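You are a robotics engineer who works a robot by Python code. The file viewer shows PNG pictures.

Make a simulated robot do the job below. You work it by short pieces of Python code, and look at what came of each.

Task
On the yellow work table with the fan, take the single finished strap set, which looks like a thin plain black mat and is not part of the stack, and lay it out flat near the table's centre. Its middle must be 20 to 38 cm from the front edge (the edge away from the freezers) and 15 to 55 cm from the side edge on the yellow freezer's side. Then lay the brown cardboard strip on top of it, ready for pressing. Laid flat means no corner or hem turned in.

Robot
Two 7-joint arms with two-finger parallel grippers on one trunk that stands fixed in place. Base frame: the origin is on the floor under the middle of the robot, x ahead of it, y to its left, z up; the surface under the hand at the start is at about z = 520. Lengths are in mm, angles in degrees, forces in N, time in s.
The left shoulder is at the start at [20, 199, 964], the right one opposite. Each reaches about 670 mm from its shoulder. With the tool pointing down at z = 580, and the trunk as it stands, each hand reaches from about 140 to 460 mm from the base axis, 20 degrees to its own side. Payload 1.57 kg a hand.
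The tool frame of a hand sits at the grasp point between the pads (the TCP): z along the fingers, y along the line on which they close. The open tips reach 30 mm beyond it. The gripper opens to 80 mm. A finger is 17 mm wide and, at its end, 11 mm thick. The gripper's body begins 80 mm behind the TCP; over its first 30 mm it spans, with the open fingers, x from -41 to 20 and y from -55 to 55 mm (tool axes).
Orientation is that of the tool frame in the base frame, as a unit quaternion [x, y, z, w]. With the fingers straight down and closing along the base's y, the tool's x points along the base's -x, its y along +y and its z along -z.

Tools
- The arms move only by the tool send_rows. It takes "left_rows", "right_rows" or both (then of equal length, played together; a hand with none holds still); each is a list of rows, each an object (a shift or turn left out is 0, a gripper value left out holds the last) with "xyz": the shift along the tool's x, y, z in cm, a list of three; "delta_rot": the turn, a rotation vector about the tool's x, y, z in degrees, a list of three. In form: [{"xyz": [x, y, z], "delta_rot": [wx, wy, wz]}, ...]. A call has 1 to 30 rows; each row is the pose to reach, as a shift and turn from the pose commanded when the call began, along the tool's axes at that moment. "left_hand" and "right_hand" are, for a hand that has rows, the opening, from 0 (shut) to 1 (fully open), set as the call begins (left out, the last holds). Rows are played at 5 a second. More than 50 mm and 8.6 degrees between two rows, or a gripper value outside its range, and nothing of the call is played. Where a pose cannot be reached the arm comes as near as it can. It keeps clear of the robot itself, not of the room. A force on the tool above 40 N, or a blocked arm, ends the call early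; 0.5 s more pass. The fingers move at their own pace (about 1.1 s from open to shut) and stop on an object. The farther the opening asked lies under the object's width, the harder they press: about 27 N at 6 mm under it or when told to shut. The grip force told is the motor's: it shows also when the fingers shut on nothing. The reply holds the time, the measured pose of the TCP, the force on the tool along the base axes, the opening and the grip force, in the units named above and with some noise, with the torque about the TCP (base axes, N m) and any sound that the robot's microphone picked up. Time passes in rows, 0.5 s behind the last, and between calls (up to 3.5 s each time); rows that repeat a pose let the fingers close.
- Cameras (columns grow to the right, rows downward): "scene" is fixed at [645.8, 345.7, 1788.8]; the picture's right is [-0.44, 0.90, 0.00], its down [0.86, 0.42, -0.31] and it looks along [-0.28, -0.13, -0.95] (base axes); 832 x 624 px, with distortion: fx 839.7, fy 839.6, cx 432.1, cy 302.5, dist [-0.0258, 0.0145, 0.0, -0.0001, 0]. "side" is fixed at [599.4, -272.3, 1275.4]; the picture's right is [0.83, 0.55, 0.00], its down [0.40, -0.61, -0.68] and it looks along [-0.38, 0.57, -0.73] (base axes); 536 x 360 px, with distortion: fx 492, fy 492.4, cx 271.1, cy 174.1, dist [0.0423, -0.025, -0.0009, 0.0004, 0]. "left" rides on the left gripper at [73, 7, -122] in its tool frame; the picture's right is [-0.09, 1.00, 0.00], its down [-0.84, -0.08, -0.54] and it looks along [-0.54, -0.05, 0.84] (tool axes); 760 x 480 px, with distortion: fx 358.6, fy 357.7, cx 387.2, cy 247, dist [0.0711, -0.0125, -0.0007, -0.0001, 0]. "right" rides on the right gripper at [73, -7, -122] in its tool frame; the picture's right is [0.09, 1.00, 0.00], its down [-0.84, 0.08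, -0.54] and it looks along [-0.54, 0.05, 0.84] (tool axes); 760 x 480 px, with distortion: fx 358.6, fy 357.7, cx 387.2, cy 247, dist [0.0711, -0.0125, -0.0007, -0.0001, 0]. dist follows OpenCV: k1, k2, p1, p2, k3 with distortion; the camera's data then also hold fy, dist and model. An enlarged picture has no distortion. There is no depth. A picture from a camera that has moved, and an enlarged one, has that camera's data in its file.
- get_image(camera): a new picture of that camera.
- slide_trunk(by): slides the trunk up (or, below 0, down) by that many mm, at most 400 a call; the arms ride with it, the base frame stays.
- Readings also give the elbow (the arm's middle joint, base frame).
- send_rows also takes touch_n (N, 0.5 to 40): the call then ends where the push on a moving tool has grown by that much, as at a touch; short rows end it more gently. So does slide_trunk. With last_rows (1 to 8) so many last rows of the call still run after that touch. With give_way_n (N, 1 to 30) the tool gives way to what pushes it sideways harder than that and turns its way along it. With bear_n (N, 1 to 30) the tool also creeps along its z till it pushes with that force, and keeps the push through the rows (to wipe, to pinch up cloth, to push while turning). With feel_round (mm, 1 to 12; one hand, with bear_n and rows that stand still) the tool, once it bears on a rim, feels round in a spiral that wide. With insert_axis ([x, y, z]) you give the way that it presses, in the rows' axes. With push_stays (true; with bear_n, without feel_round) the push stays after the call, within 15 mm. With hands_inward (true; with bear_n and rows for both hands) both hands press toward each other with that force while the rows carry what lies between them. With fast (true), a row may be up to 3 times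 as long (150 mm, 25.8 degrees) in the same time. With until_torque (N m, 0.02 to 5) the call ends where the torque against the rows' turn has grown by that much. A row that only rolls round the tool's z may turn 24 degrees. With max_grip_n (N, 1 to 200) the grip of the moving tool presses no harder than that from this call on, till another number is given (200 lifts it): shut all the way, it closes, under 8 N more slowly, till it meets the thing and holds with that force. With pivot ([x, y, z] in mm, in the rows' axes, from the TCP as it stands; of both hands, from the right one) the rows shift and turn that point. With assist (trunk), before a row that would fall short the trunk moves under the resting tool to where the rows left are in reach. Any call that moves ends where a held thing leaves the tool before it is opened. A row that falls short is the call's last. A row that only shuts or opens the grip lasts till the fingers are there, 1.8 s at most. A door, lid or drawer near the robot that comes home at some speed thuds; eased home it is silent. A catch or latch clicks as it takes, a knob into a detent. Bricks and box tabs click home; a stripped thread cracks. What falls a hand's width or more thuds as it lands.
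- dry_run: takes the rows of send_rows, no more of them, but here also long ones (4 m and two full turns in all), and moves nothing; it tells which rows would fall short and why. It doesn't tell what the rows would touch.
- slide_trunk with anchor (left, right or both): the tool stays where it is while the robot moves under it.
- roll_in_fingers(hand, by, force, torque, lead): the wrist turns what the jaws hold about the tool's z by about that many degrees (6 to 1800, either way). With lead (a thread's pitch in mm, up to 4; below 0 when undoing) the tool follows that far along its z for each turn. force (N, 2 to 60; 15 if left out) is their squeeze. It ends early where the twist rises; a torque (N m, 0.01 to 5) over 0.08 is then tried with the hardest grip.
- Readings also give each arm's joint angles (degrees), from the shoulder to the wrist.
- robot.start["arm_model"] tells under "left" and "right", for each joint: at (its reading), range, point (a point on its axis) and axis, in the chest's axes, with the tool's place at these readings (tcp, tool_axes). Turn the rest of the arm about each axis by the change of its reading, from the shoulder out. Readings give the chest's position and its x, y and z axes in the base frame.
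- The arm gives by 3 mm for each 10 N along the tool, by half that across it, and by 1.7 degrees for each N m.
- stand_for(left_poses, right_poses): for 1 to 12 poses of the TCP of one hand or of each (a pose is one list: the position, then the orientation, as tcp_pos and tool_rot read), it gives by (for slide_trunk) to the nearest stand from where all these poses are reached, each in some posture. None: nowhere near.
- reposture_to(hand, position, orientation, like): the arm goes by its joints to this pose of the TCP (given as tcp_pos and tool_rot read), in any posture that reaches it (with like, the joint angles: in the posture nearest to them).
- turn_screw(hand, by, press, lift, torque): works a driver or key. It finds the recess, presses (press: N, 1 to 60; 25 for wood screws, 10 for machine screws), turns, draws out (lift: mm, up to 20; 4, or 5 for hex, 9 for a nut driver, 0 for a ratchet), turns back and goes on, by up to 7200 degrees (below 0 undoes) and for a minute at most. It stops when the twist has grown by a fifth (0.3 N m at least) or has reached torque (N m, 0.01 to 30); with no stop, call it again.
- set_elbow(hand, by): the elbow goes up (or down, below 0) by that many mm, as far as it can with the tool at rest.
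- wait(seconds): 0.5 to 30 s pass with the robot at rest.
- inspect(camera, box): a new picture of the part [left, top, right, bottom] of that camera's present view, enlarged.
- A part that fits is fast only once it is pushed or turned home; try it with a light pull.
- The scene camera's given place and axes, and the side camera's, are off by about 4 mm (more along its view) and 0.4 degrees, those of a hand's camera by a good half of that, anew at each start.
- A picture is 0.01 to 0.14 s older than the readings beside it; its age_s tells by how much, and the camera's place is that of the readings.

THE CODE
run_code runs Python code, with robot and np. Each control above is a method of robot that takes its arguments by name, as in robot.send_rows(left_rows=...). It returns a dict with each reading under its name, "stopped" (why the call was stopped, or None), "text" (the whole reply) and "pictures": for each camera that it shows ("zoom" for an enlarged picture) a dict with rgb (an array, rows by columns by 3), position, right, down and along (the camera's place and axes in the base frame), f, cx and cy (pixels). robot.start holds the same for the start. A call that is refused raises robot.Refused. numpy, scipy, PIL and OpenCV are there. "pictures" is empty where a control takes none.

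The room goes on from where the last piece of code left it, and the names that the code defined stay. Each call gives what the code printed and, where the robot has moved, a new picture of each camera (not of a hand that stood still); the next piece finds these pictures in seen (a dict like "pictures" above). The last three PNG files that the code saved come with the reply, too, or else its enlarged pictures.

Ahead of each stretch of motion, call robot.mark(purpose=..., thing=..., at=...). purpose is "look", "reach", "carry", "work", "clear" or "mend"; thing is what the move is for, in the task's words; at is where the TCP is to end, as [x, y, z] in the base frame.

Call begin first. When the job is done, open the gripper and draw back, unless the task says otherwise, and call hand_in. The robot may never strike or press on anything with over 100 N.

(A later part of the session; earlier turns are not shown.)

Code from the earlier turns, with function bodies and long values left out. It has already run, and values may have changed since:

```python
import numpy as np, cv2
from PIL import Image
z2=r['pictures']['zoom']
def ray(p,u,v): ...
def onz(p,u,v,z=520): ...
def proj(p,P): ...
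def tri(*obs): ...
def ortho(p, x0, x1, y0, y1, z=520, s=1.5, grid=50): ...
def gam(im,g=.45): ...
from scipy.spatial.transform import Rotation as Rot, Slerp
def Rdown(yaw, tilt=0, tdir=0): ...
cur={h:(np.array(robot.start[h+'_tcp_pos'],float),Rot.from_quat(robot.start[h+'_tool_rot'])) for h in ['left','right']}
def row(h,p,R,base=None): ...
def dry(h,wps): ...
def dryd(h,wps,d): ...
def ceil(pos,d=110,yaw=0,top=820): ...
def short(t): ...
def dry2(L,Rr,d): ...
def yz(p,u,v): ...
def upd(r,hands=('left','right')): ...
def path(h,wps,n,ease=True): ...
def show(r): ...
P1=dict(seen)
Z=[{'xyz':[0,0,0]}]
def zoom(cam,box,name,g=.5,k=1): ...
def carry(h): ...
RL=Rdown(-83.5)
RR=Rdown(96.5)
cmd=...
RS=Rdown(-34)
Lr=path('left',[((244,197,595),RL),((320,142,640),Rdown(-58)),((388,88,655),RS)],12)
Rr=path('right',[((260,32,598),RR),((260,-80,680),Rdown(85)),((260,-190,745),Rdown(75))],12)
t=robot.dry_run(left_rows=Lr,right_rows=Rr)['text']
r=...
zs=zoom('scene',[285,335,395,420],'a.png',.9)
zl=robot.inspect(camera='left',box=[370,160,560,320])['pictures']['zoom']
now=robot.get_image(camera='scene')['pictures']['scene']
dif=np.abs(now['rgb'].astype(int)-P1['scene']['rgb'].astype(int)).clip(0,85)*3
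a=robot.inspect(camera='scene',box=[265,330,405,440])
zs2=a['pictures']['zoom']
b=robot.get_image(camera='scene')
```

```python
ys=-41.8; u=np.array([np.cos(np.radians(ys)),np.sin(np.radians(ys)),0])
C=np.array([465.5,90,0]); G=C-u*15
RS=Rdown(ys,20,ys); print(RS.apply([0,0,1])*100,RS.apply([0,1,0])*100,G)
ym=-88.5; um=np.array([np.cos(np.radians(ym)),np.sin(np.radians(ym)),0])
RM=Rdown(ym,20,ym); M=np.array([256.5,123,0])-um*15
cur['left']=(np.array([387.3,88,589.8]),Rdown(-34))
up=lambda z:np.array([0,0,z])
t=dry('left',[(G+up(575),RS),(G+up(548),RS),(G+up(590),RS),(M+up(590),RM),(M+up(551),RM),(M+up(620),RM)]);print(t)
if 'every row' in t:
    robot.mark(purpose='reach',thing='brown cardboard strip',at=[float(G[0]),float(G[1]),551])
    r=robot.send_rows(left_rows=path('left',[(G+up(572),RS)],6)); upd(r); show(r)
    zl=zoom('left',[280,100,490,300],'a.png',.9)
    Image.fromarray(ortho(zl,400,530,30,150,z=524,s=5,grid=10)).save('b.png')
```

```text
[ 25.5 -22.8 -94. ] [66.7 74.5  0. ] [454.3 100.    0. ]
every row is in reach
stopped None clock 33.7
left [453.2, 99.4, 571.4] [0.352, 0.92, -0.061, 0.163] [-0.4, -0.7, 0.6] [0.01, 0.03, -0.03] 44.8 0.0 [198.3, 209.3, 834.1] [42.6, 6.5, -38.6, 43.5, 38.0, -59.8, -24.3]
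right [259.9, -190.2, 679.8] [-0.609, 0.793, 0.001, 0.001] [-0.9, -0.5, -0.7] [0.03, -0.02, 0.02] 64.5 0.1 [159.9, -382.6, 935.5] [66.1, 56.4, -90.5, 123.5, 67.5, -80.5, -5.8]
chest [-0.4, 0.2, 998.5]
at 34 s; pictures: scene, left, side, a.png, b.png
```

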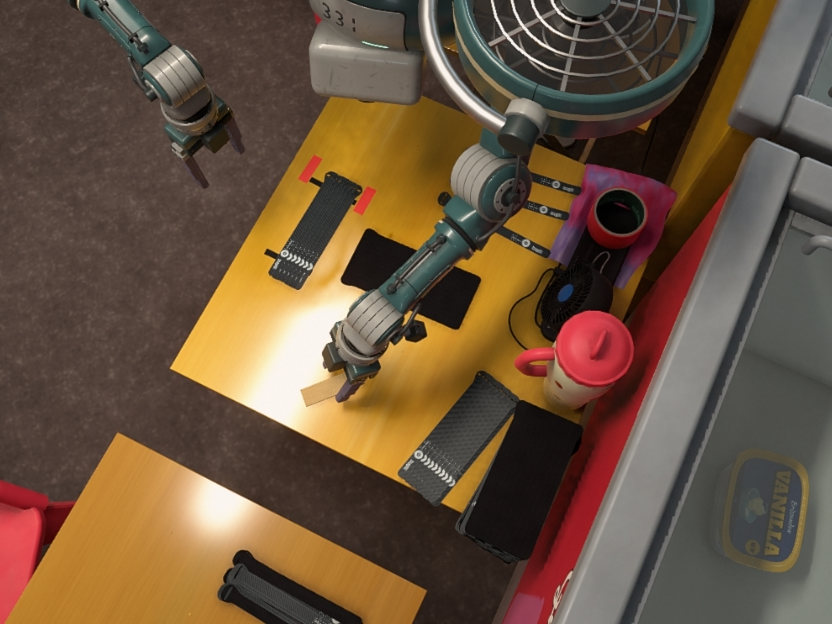

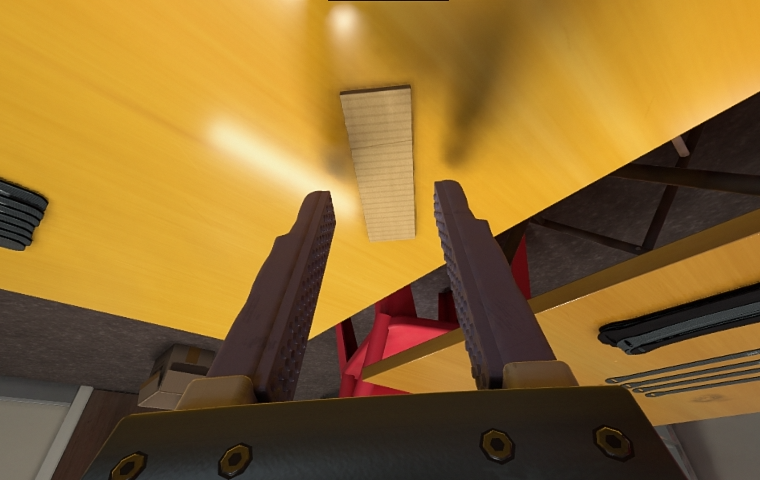

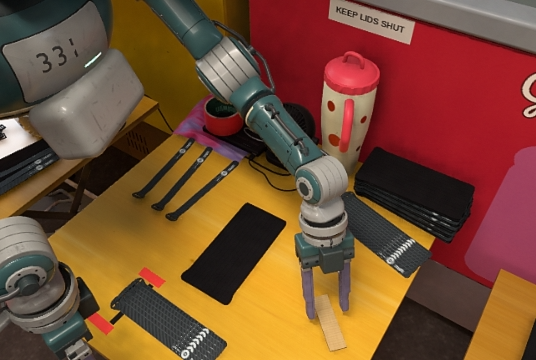

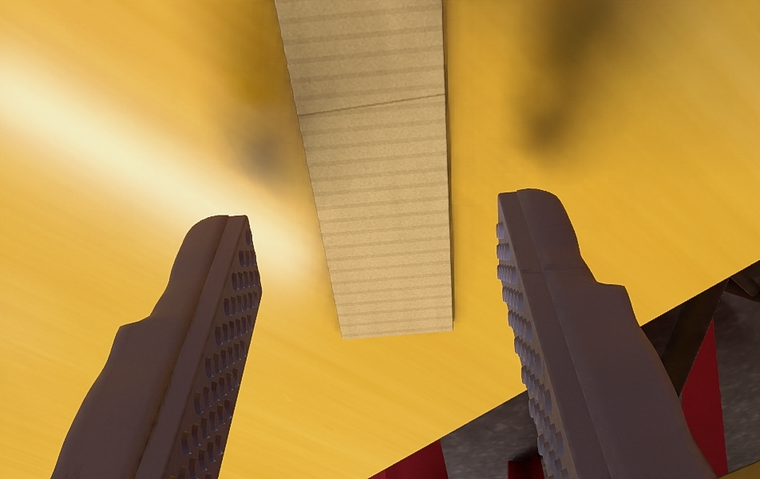

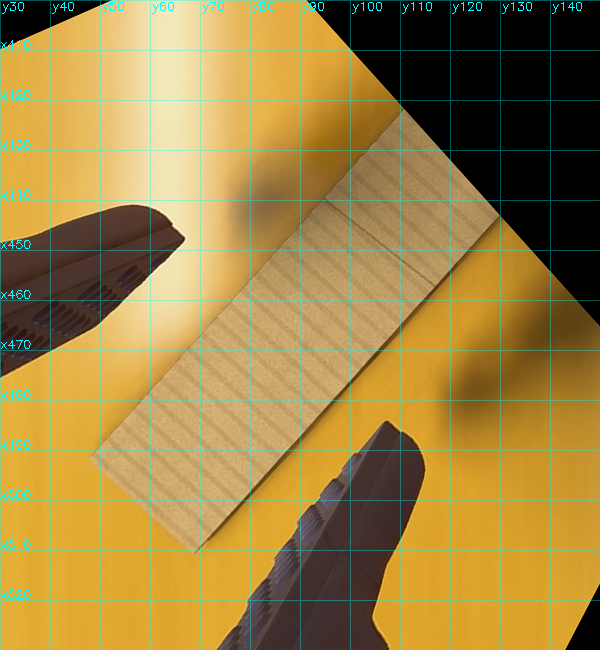

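```python
cur['left']=(G+up(571.7),RS)
G2=G+u*3+np.array([.4,.4,0])
rows=[row('left',G2+up(z),RS) for z in (563,557,554,552,550.5,549,547.5)]
print(robot.dry_run(left_rows=rows)['text'])
r=robot.send_rows(left_rows=rows,touch_n=2.5); upd(r); show(r)
zl=zoom('left',[290,110,480,260],'a.png',.9)
zz=zoom('side',[290,280,370,355],'b.png',.9,1.5)
```

```text
every row is in reach
stopped stopped in row 6 (left hand): the force on the tool changed by as much as was asked; the commanded pose now lies on the row's line, as far along as the tool got clock 35.7
left [456.0, 98.4, 551.2] [0.352, 0.92, -0.061, 0.163] [-0.1, 1.0, -0.4] [-0.01, -0.04, 0.03] 44.8 0.0 [206.0, 187.1, 849.1] [46.7, 1.1, -37.6, 26.5, 40.1, -51.2, -31.5]
right [260.1, -190.4, 679.8] [-0.609, 0.793, 0.001, 0.001] [0.1, -1.2, -0.4] [0.03, 0.04, 0.01] 64.5 0.1 [159.9, -382.6, 935.5] [66.1, 56.4, -90.5, 123.5, 67.5, -80.5, -5.8]
chest [-0.3, 0.1, 998.5]
at 36 s; pictures: scene, left, side, a.png, b.png
```

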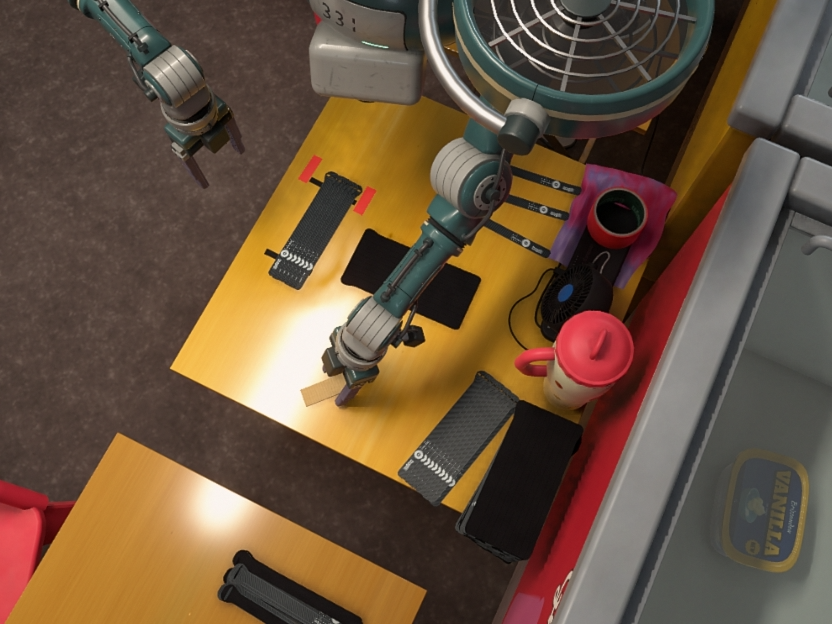

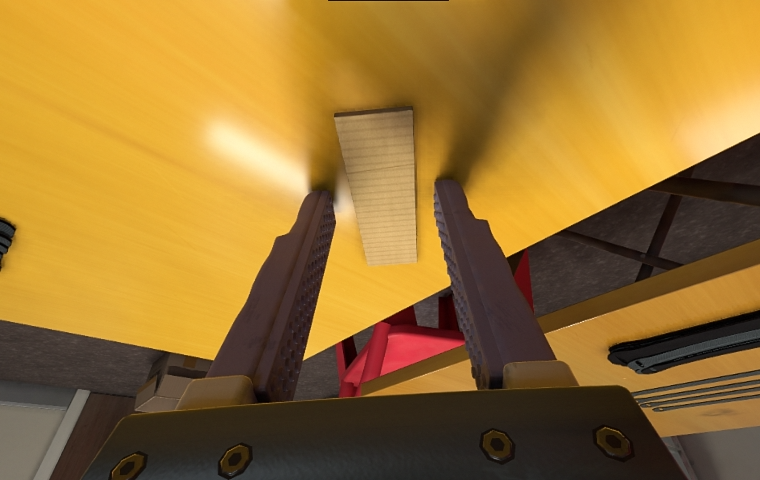

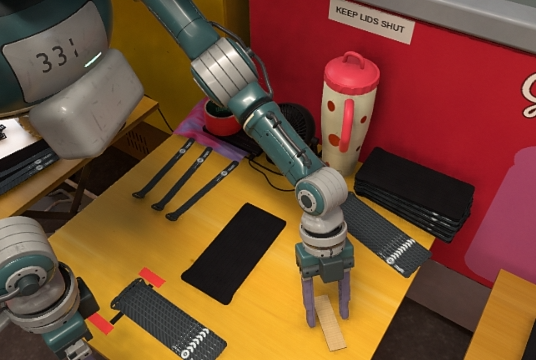

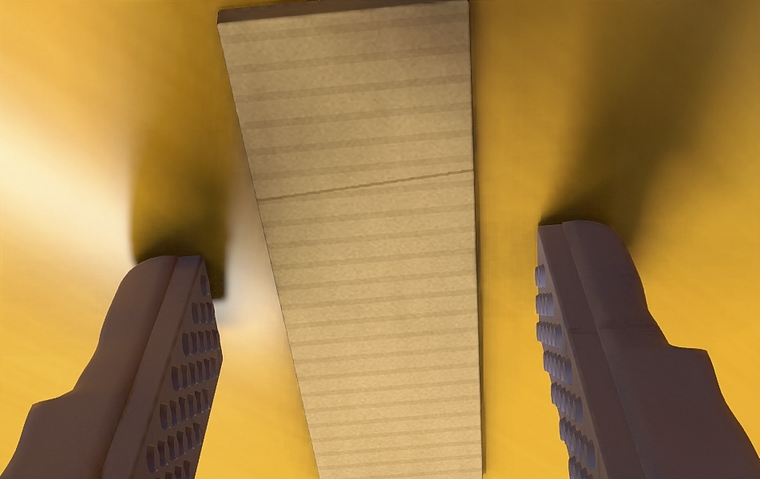

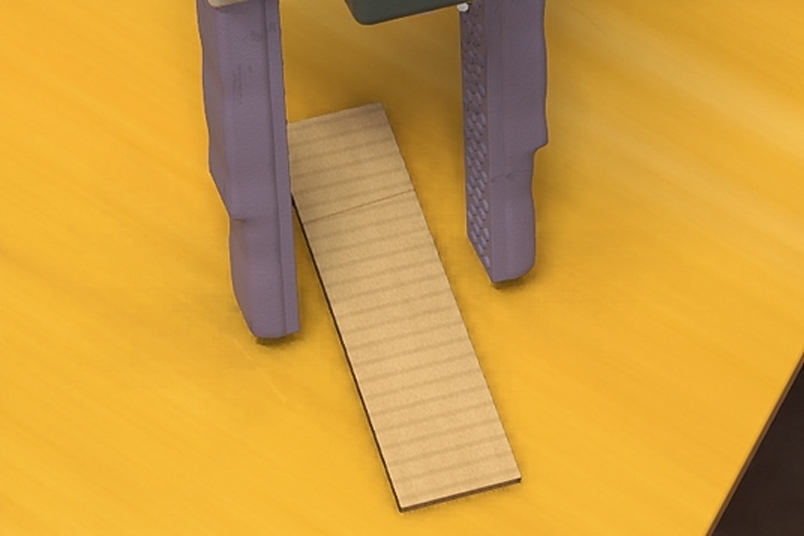

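```python
cur['left']=(G2+up(551),RS)
r=robot.send_rows(left_rows=[row('left',G2+up(550.5),RS)]*5,left_hand=0,max_grip_n=12); upd(r); show(r)
zl=zoom('left',[290,100,490,270],'a.png',.9)
zz=zoom('side',[290,280,370,355],'b.png',.9,1.5)
```

```text
stopped None clock 37.9
left [456.0, 98.3, 551.2] [0.352, 0.92, -0.061, 0.163] [-0.1, 0.4, 0.6] [0.0, 0.0, 0.0] 27.0 10.4 [206.0, 187.1, 849.1] [46.7, 1.1, -37.6, 26.5, 40.1, -51.2, -31.5]
right [260.1, -190.4, 679.8] [-0.609, 0.793, 0.001, 0.001] [-0.4, 0.4, 0.2] [-0.03, -0.01, -0.03] 64.5 0.0 [159.9, -382.6, 935.5] [66.1, 56.4, -90.5, 123.5, 67.5, -80.5, -5.8]
chest [-0.3, 0.1, 998.5]
at 38 s; pictures: scene, left, side, a.png, b.png
```

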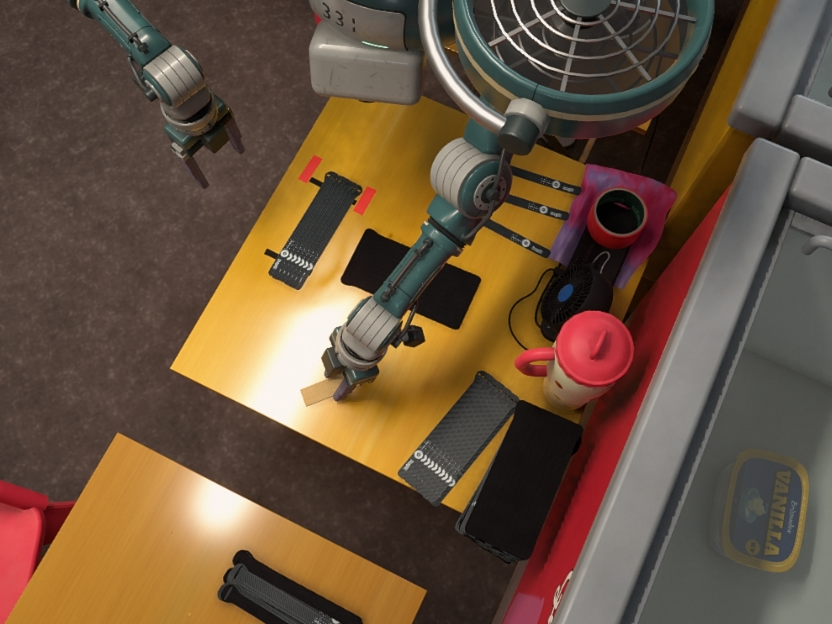

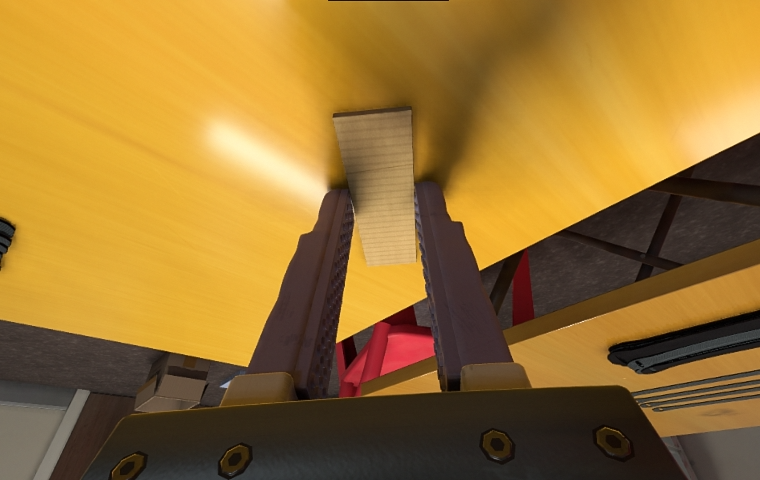

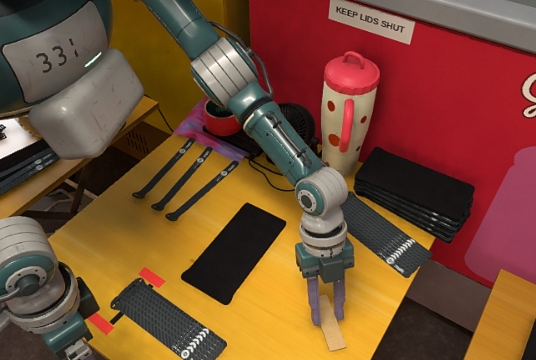

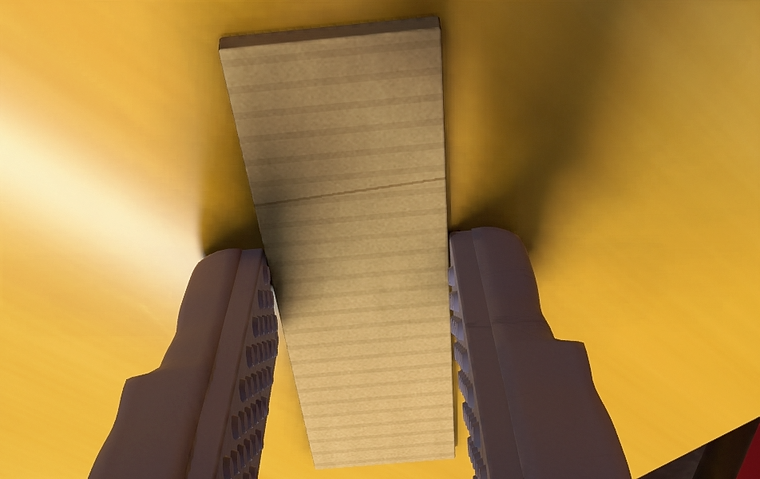

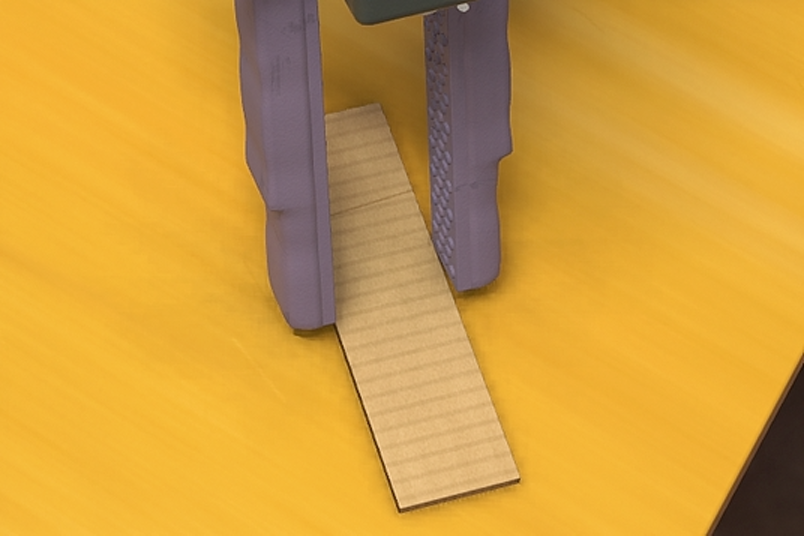

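```python
cur['left']=(G2+up(550.7),RS)
M=np.array([256.5,123,0])-um*12
sl=Slerp([0,1],Rot.concatenate([RS,RM]))
rows=path('left',[(G2+up(572),RS),(G2+(M-G2)*.15+up(592),sl(.15)),(G2+(M-G2)*.85+up(590),sl(.85)),(M+up(572),RM)],13)
t=robot.dry_run(left_rows=rows)['text'];print(t)
if 'every row' in t:
    robot.mark(purpose='carry',thing='brown cardboard strip',at=[float(M[0]),float(M[1]),554])
    r=robot.send_rows(left_rows=rows); upd(r); show(r)
    zz=zoom('side',[170,195,300,310],'b.png',.6,2)
```

```text
every row is in reach
stopped None clock 40.9
left [254.9, 135.2, 572.3] [0.687, 0.706, -0.122, 0.124] [0.1, 0.7, -0.8] [0.01, -0.01, -0.01] 27.0 10.3 [76.5, 339.3, 813.0] [12.1, 40.0, -43.4, 103.2, 52.5, -70.9, -50.3]
right [260.0, -190.4, 679.8] [-0.609, 0.793, 0.001, 0.001] [0.4, -1.2, 0.4] [0.0, 0.05, -0.02] 64.5 0.1 [159.9, -382.6, 935.5] [66.1, 56.4, -90.5, 123.5, 67.5, -80.5, -5.8]
chest [-0.3, 0.1, 998.5]
at 41 s; pictures: scene, left, side, b.png
```

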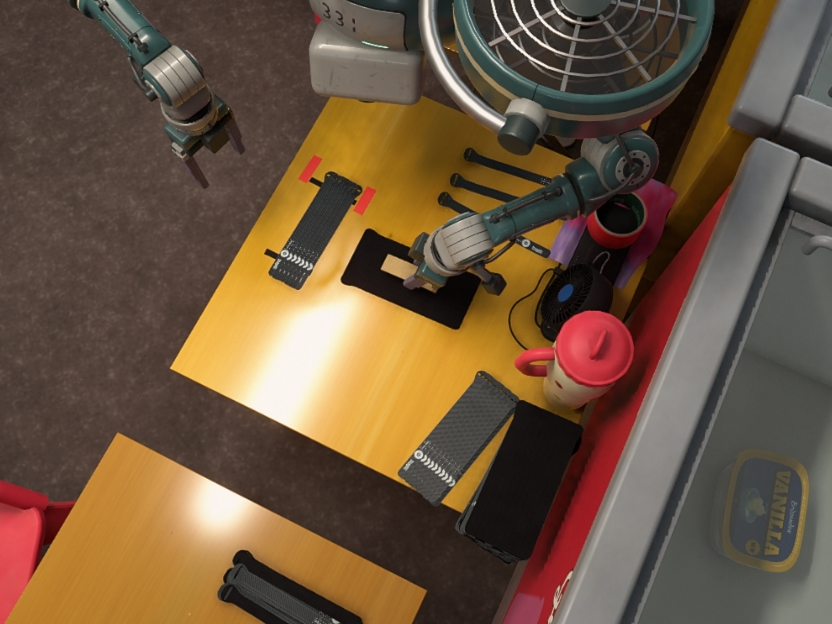

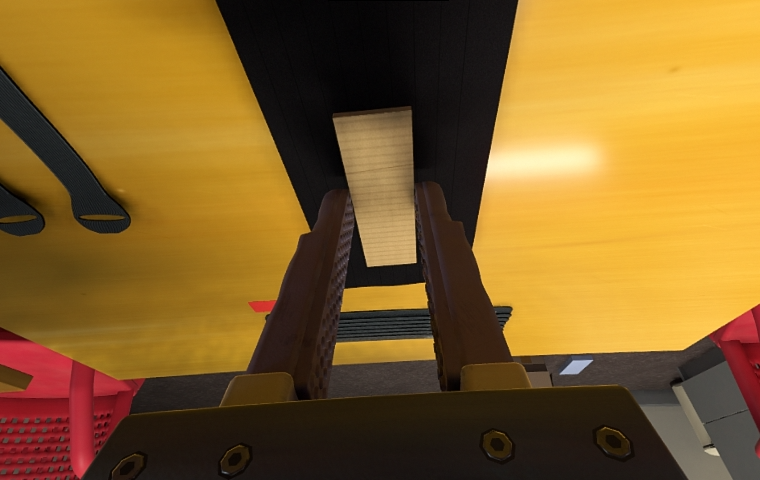

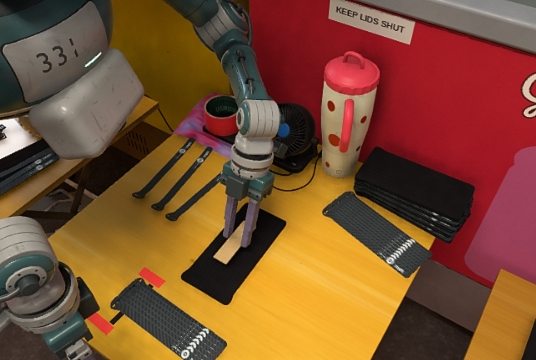

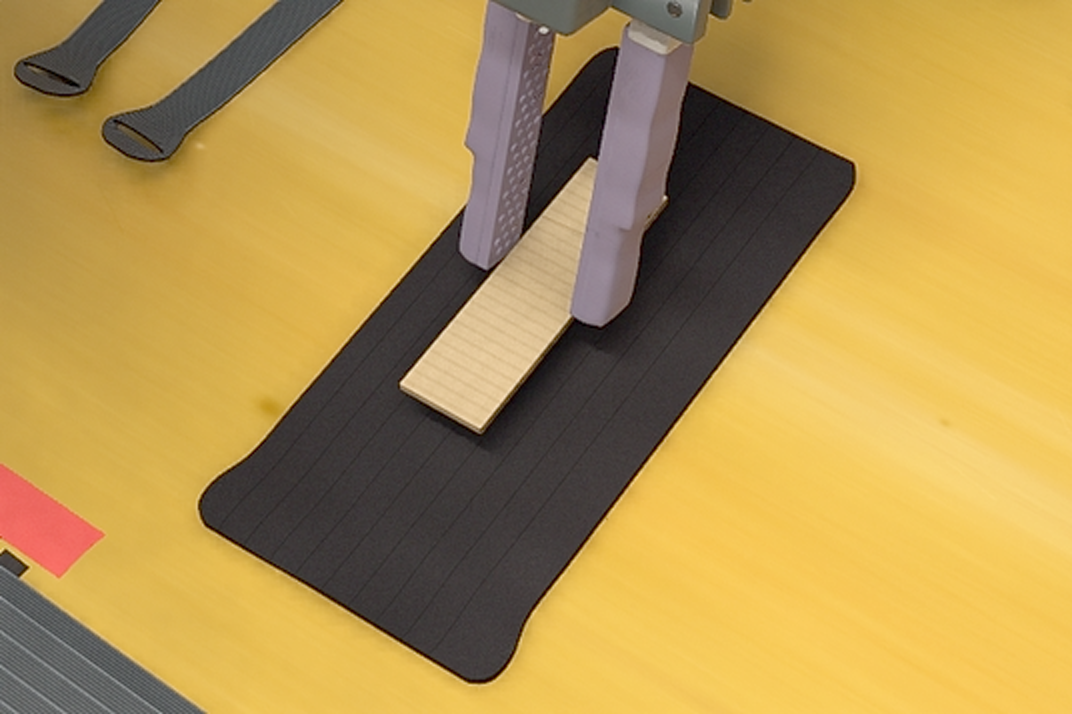

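```python
cur['left']=(M+up(572),RM)
rows=[row('left',M+up(z),RM) for z in (565,559.5,556,554.2)]
r=robot.send_rows(left_rows=rows,touch_n=2.5); upd(r); show(r)
E=np.array([295,150,680.])
robot.mark(purpose='clear',thing='brown cardboard strip',at=list(E))
r=robot.send_rows(left_rows=Z,left_hand=.58); upd(r); show(r)
rows=path('left',[(M+up(590),RM),(E,Rdown(ym,12,ym))],7)
t=robot.dry_run(left_rows=rows)['text'];print(t)
if 'every row' in t and r['left_width']>38:
    r=robot.send_rows(left_rows=rows,left_hand=1); upd(r); show(r)
zz=zoom('side',[170,195,300,310],'a.png',.6,2)
zs=zoom('scene',[330,215,495,340],'b.png',.6)
```

```text
stopped None clock 42.4
left [254.7, 134.9, 553.7] [0.687, 0.706, -0.122, 0.123] [-0.3, 0.2, 0.0] [-0.02, -0.04, 0.05] 27.0 10.7 [77.1, 332.1, 807.4] [11.9, 38.3, -44.3, 98.5, 52.0, -68.1, -52.8]
right [260.1, -190.4, 679.8] [-0.609, 0.793, 0.001, 0.001] [-0.1, -0.8, -1.0] [0.02, 0.0, 0.04] 64.5 0.1 [159.9, -382.6, 935.5] [66.1, 56.4, -90.5, 123.5, 67.5, -80.5, -5.8]
chest [-0.3, 0.1, 998.5]
stopped None clock 43.2
left [254.6, 134.8, 553.7] [0.687, 0.706, -0.122, 0.123] [0.3, 1.2, -0.4] [-0.01, 0.04, -0.02] 46.2 0.1 [77.1, 332.1, 807.4] [11.9, 38.3, -44.3, 98.5, 51.9, -68.1, -52.8]
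right [260.0, -190.4, 679.8] [-0.609, 0.793, 0.001, 0.001] [-0.6, -0.2, -0.7] [0.01, 0.01, 0.04] 64.5 0.1 [159.9, -382.6, 935.5] [66.1, 56.4, -90.5, 123.5, 67.5, -80.5, -5.8]
chest [-0.3, 0.1, 998.5]
every row is in reach
stopped None clock 45.1
left [295.1, 150.5, 681.7] [0.694, 0.712, -0.074, 0.076] [-0.1, -0.7, 0.0] [0.06, -0.03, -0.02] 80.1 0.0 [132.9, 341.5, 840.9] [30.2, 40.7, -40.8, 113.6, 59.7, -96.6, -39.0]
right [259.9, -190.4, 679.8] [-0.609, 0.793, 0.001, 0.001] [-0.4, 0.0, 0.8] [0.03, 0.0, 0.03] 64.5 0.0 [159.9, -382.6, 935.5] [66.1, 56.4, -90.5, 123.5, 67.5, -80.5, -5.8]
chest [-0.4, 0.1, 998.5]
at 45 s; pictures: scene, left, side, a.png, b.png
```

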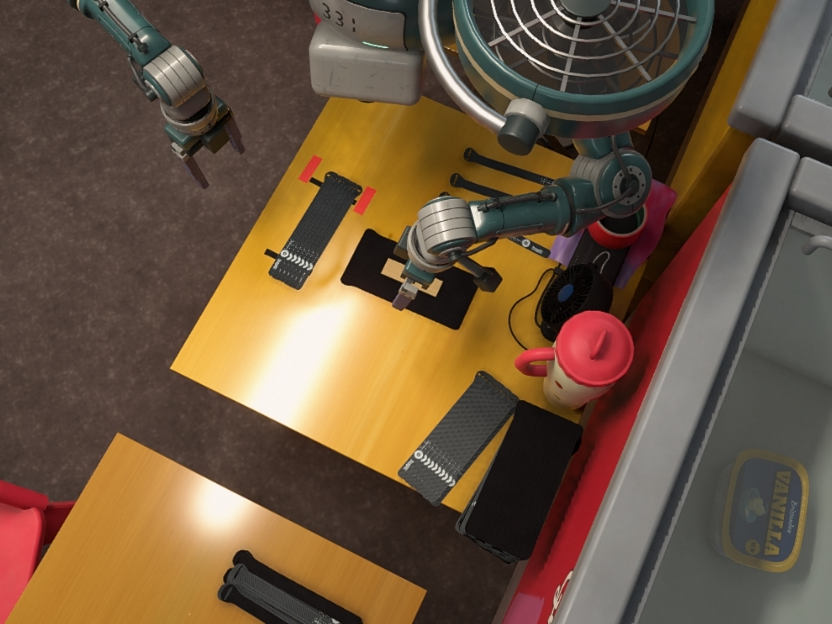

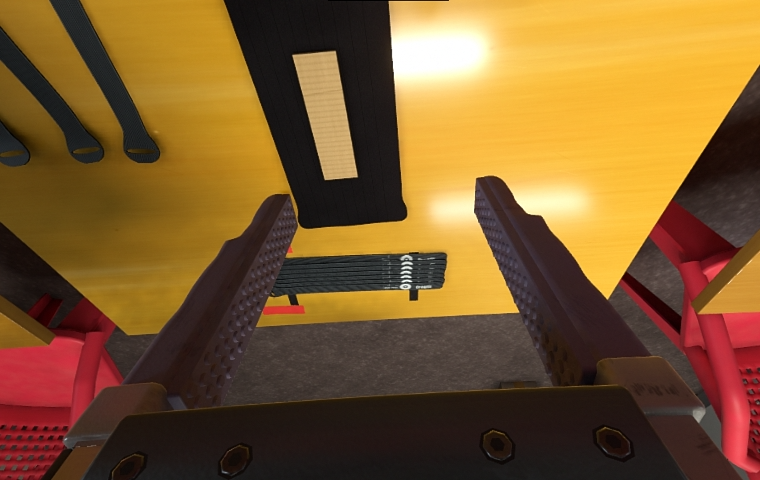

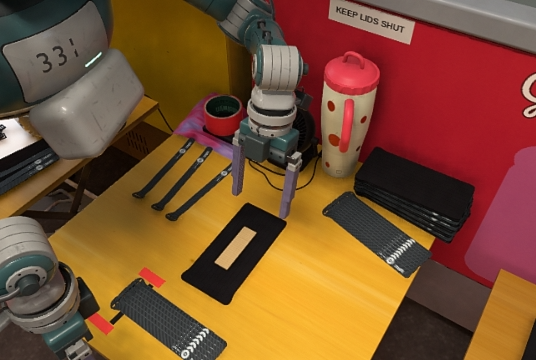

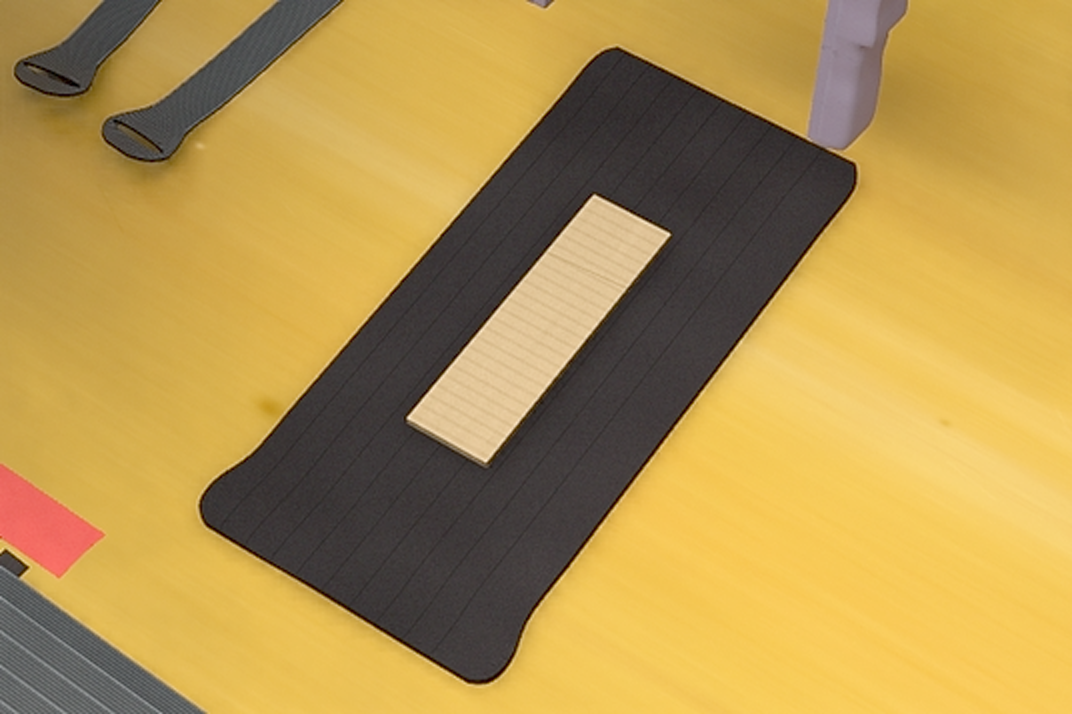

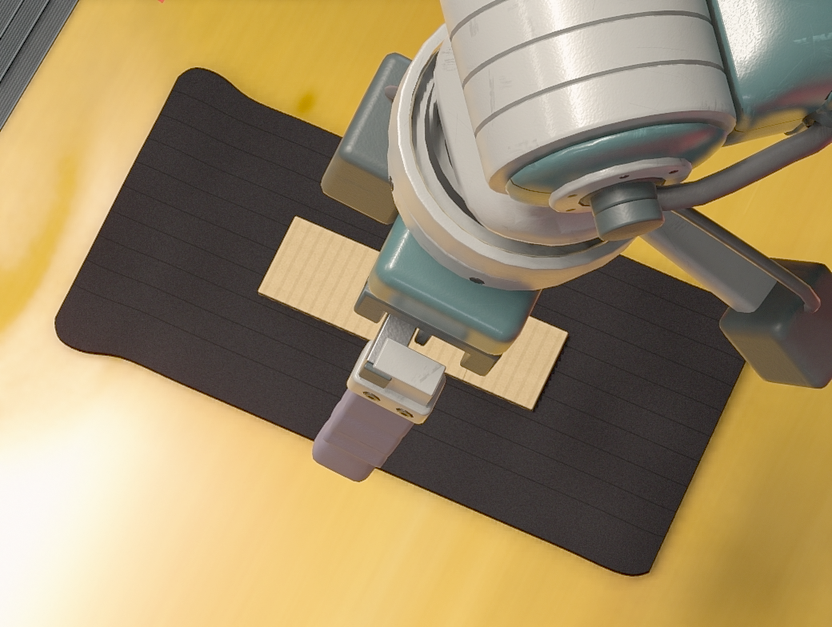

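```python
p=robot.get_image(camera='side')['pictures']['side']
c=np.mean([onz(zz,u_/2,v_/2,523.5) for u_,v_ in [(610,44),(865,167),(490,694),(190,515)]],0)
corner=onz(z2,28,208,521)
print('mat middle',c,'from front edge',c[1]-corner[1],'from side edge',c[0]-corner[0])
Image.fromarray(np.hstack([ortho(P1['side'],-80,600,-180,520,z=522,s=.9),ortho(p,-80,600,-180,520,z=522,s=.9)])).save('a.png')
```

```text
mat middle [260.4 124.5 523.5] from front edge 271.305021742535 from side edge 309.0816912068189
at 45 s; pictures: a.png
```

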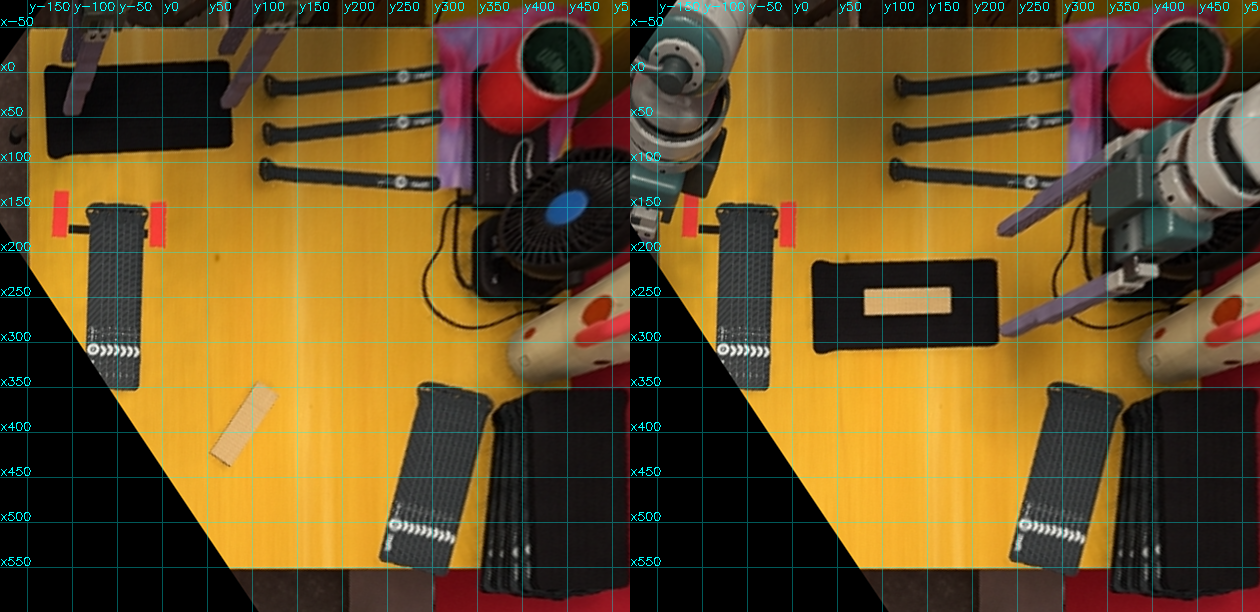

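Request:
hand_in()

```text
Handed in.
```

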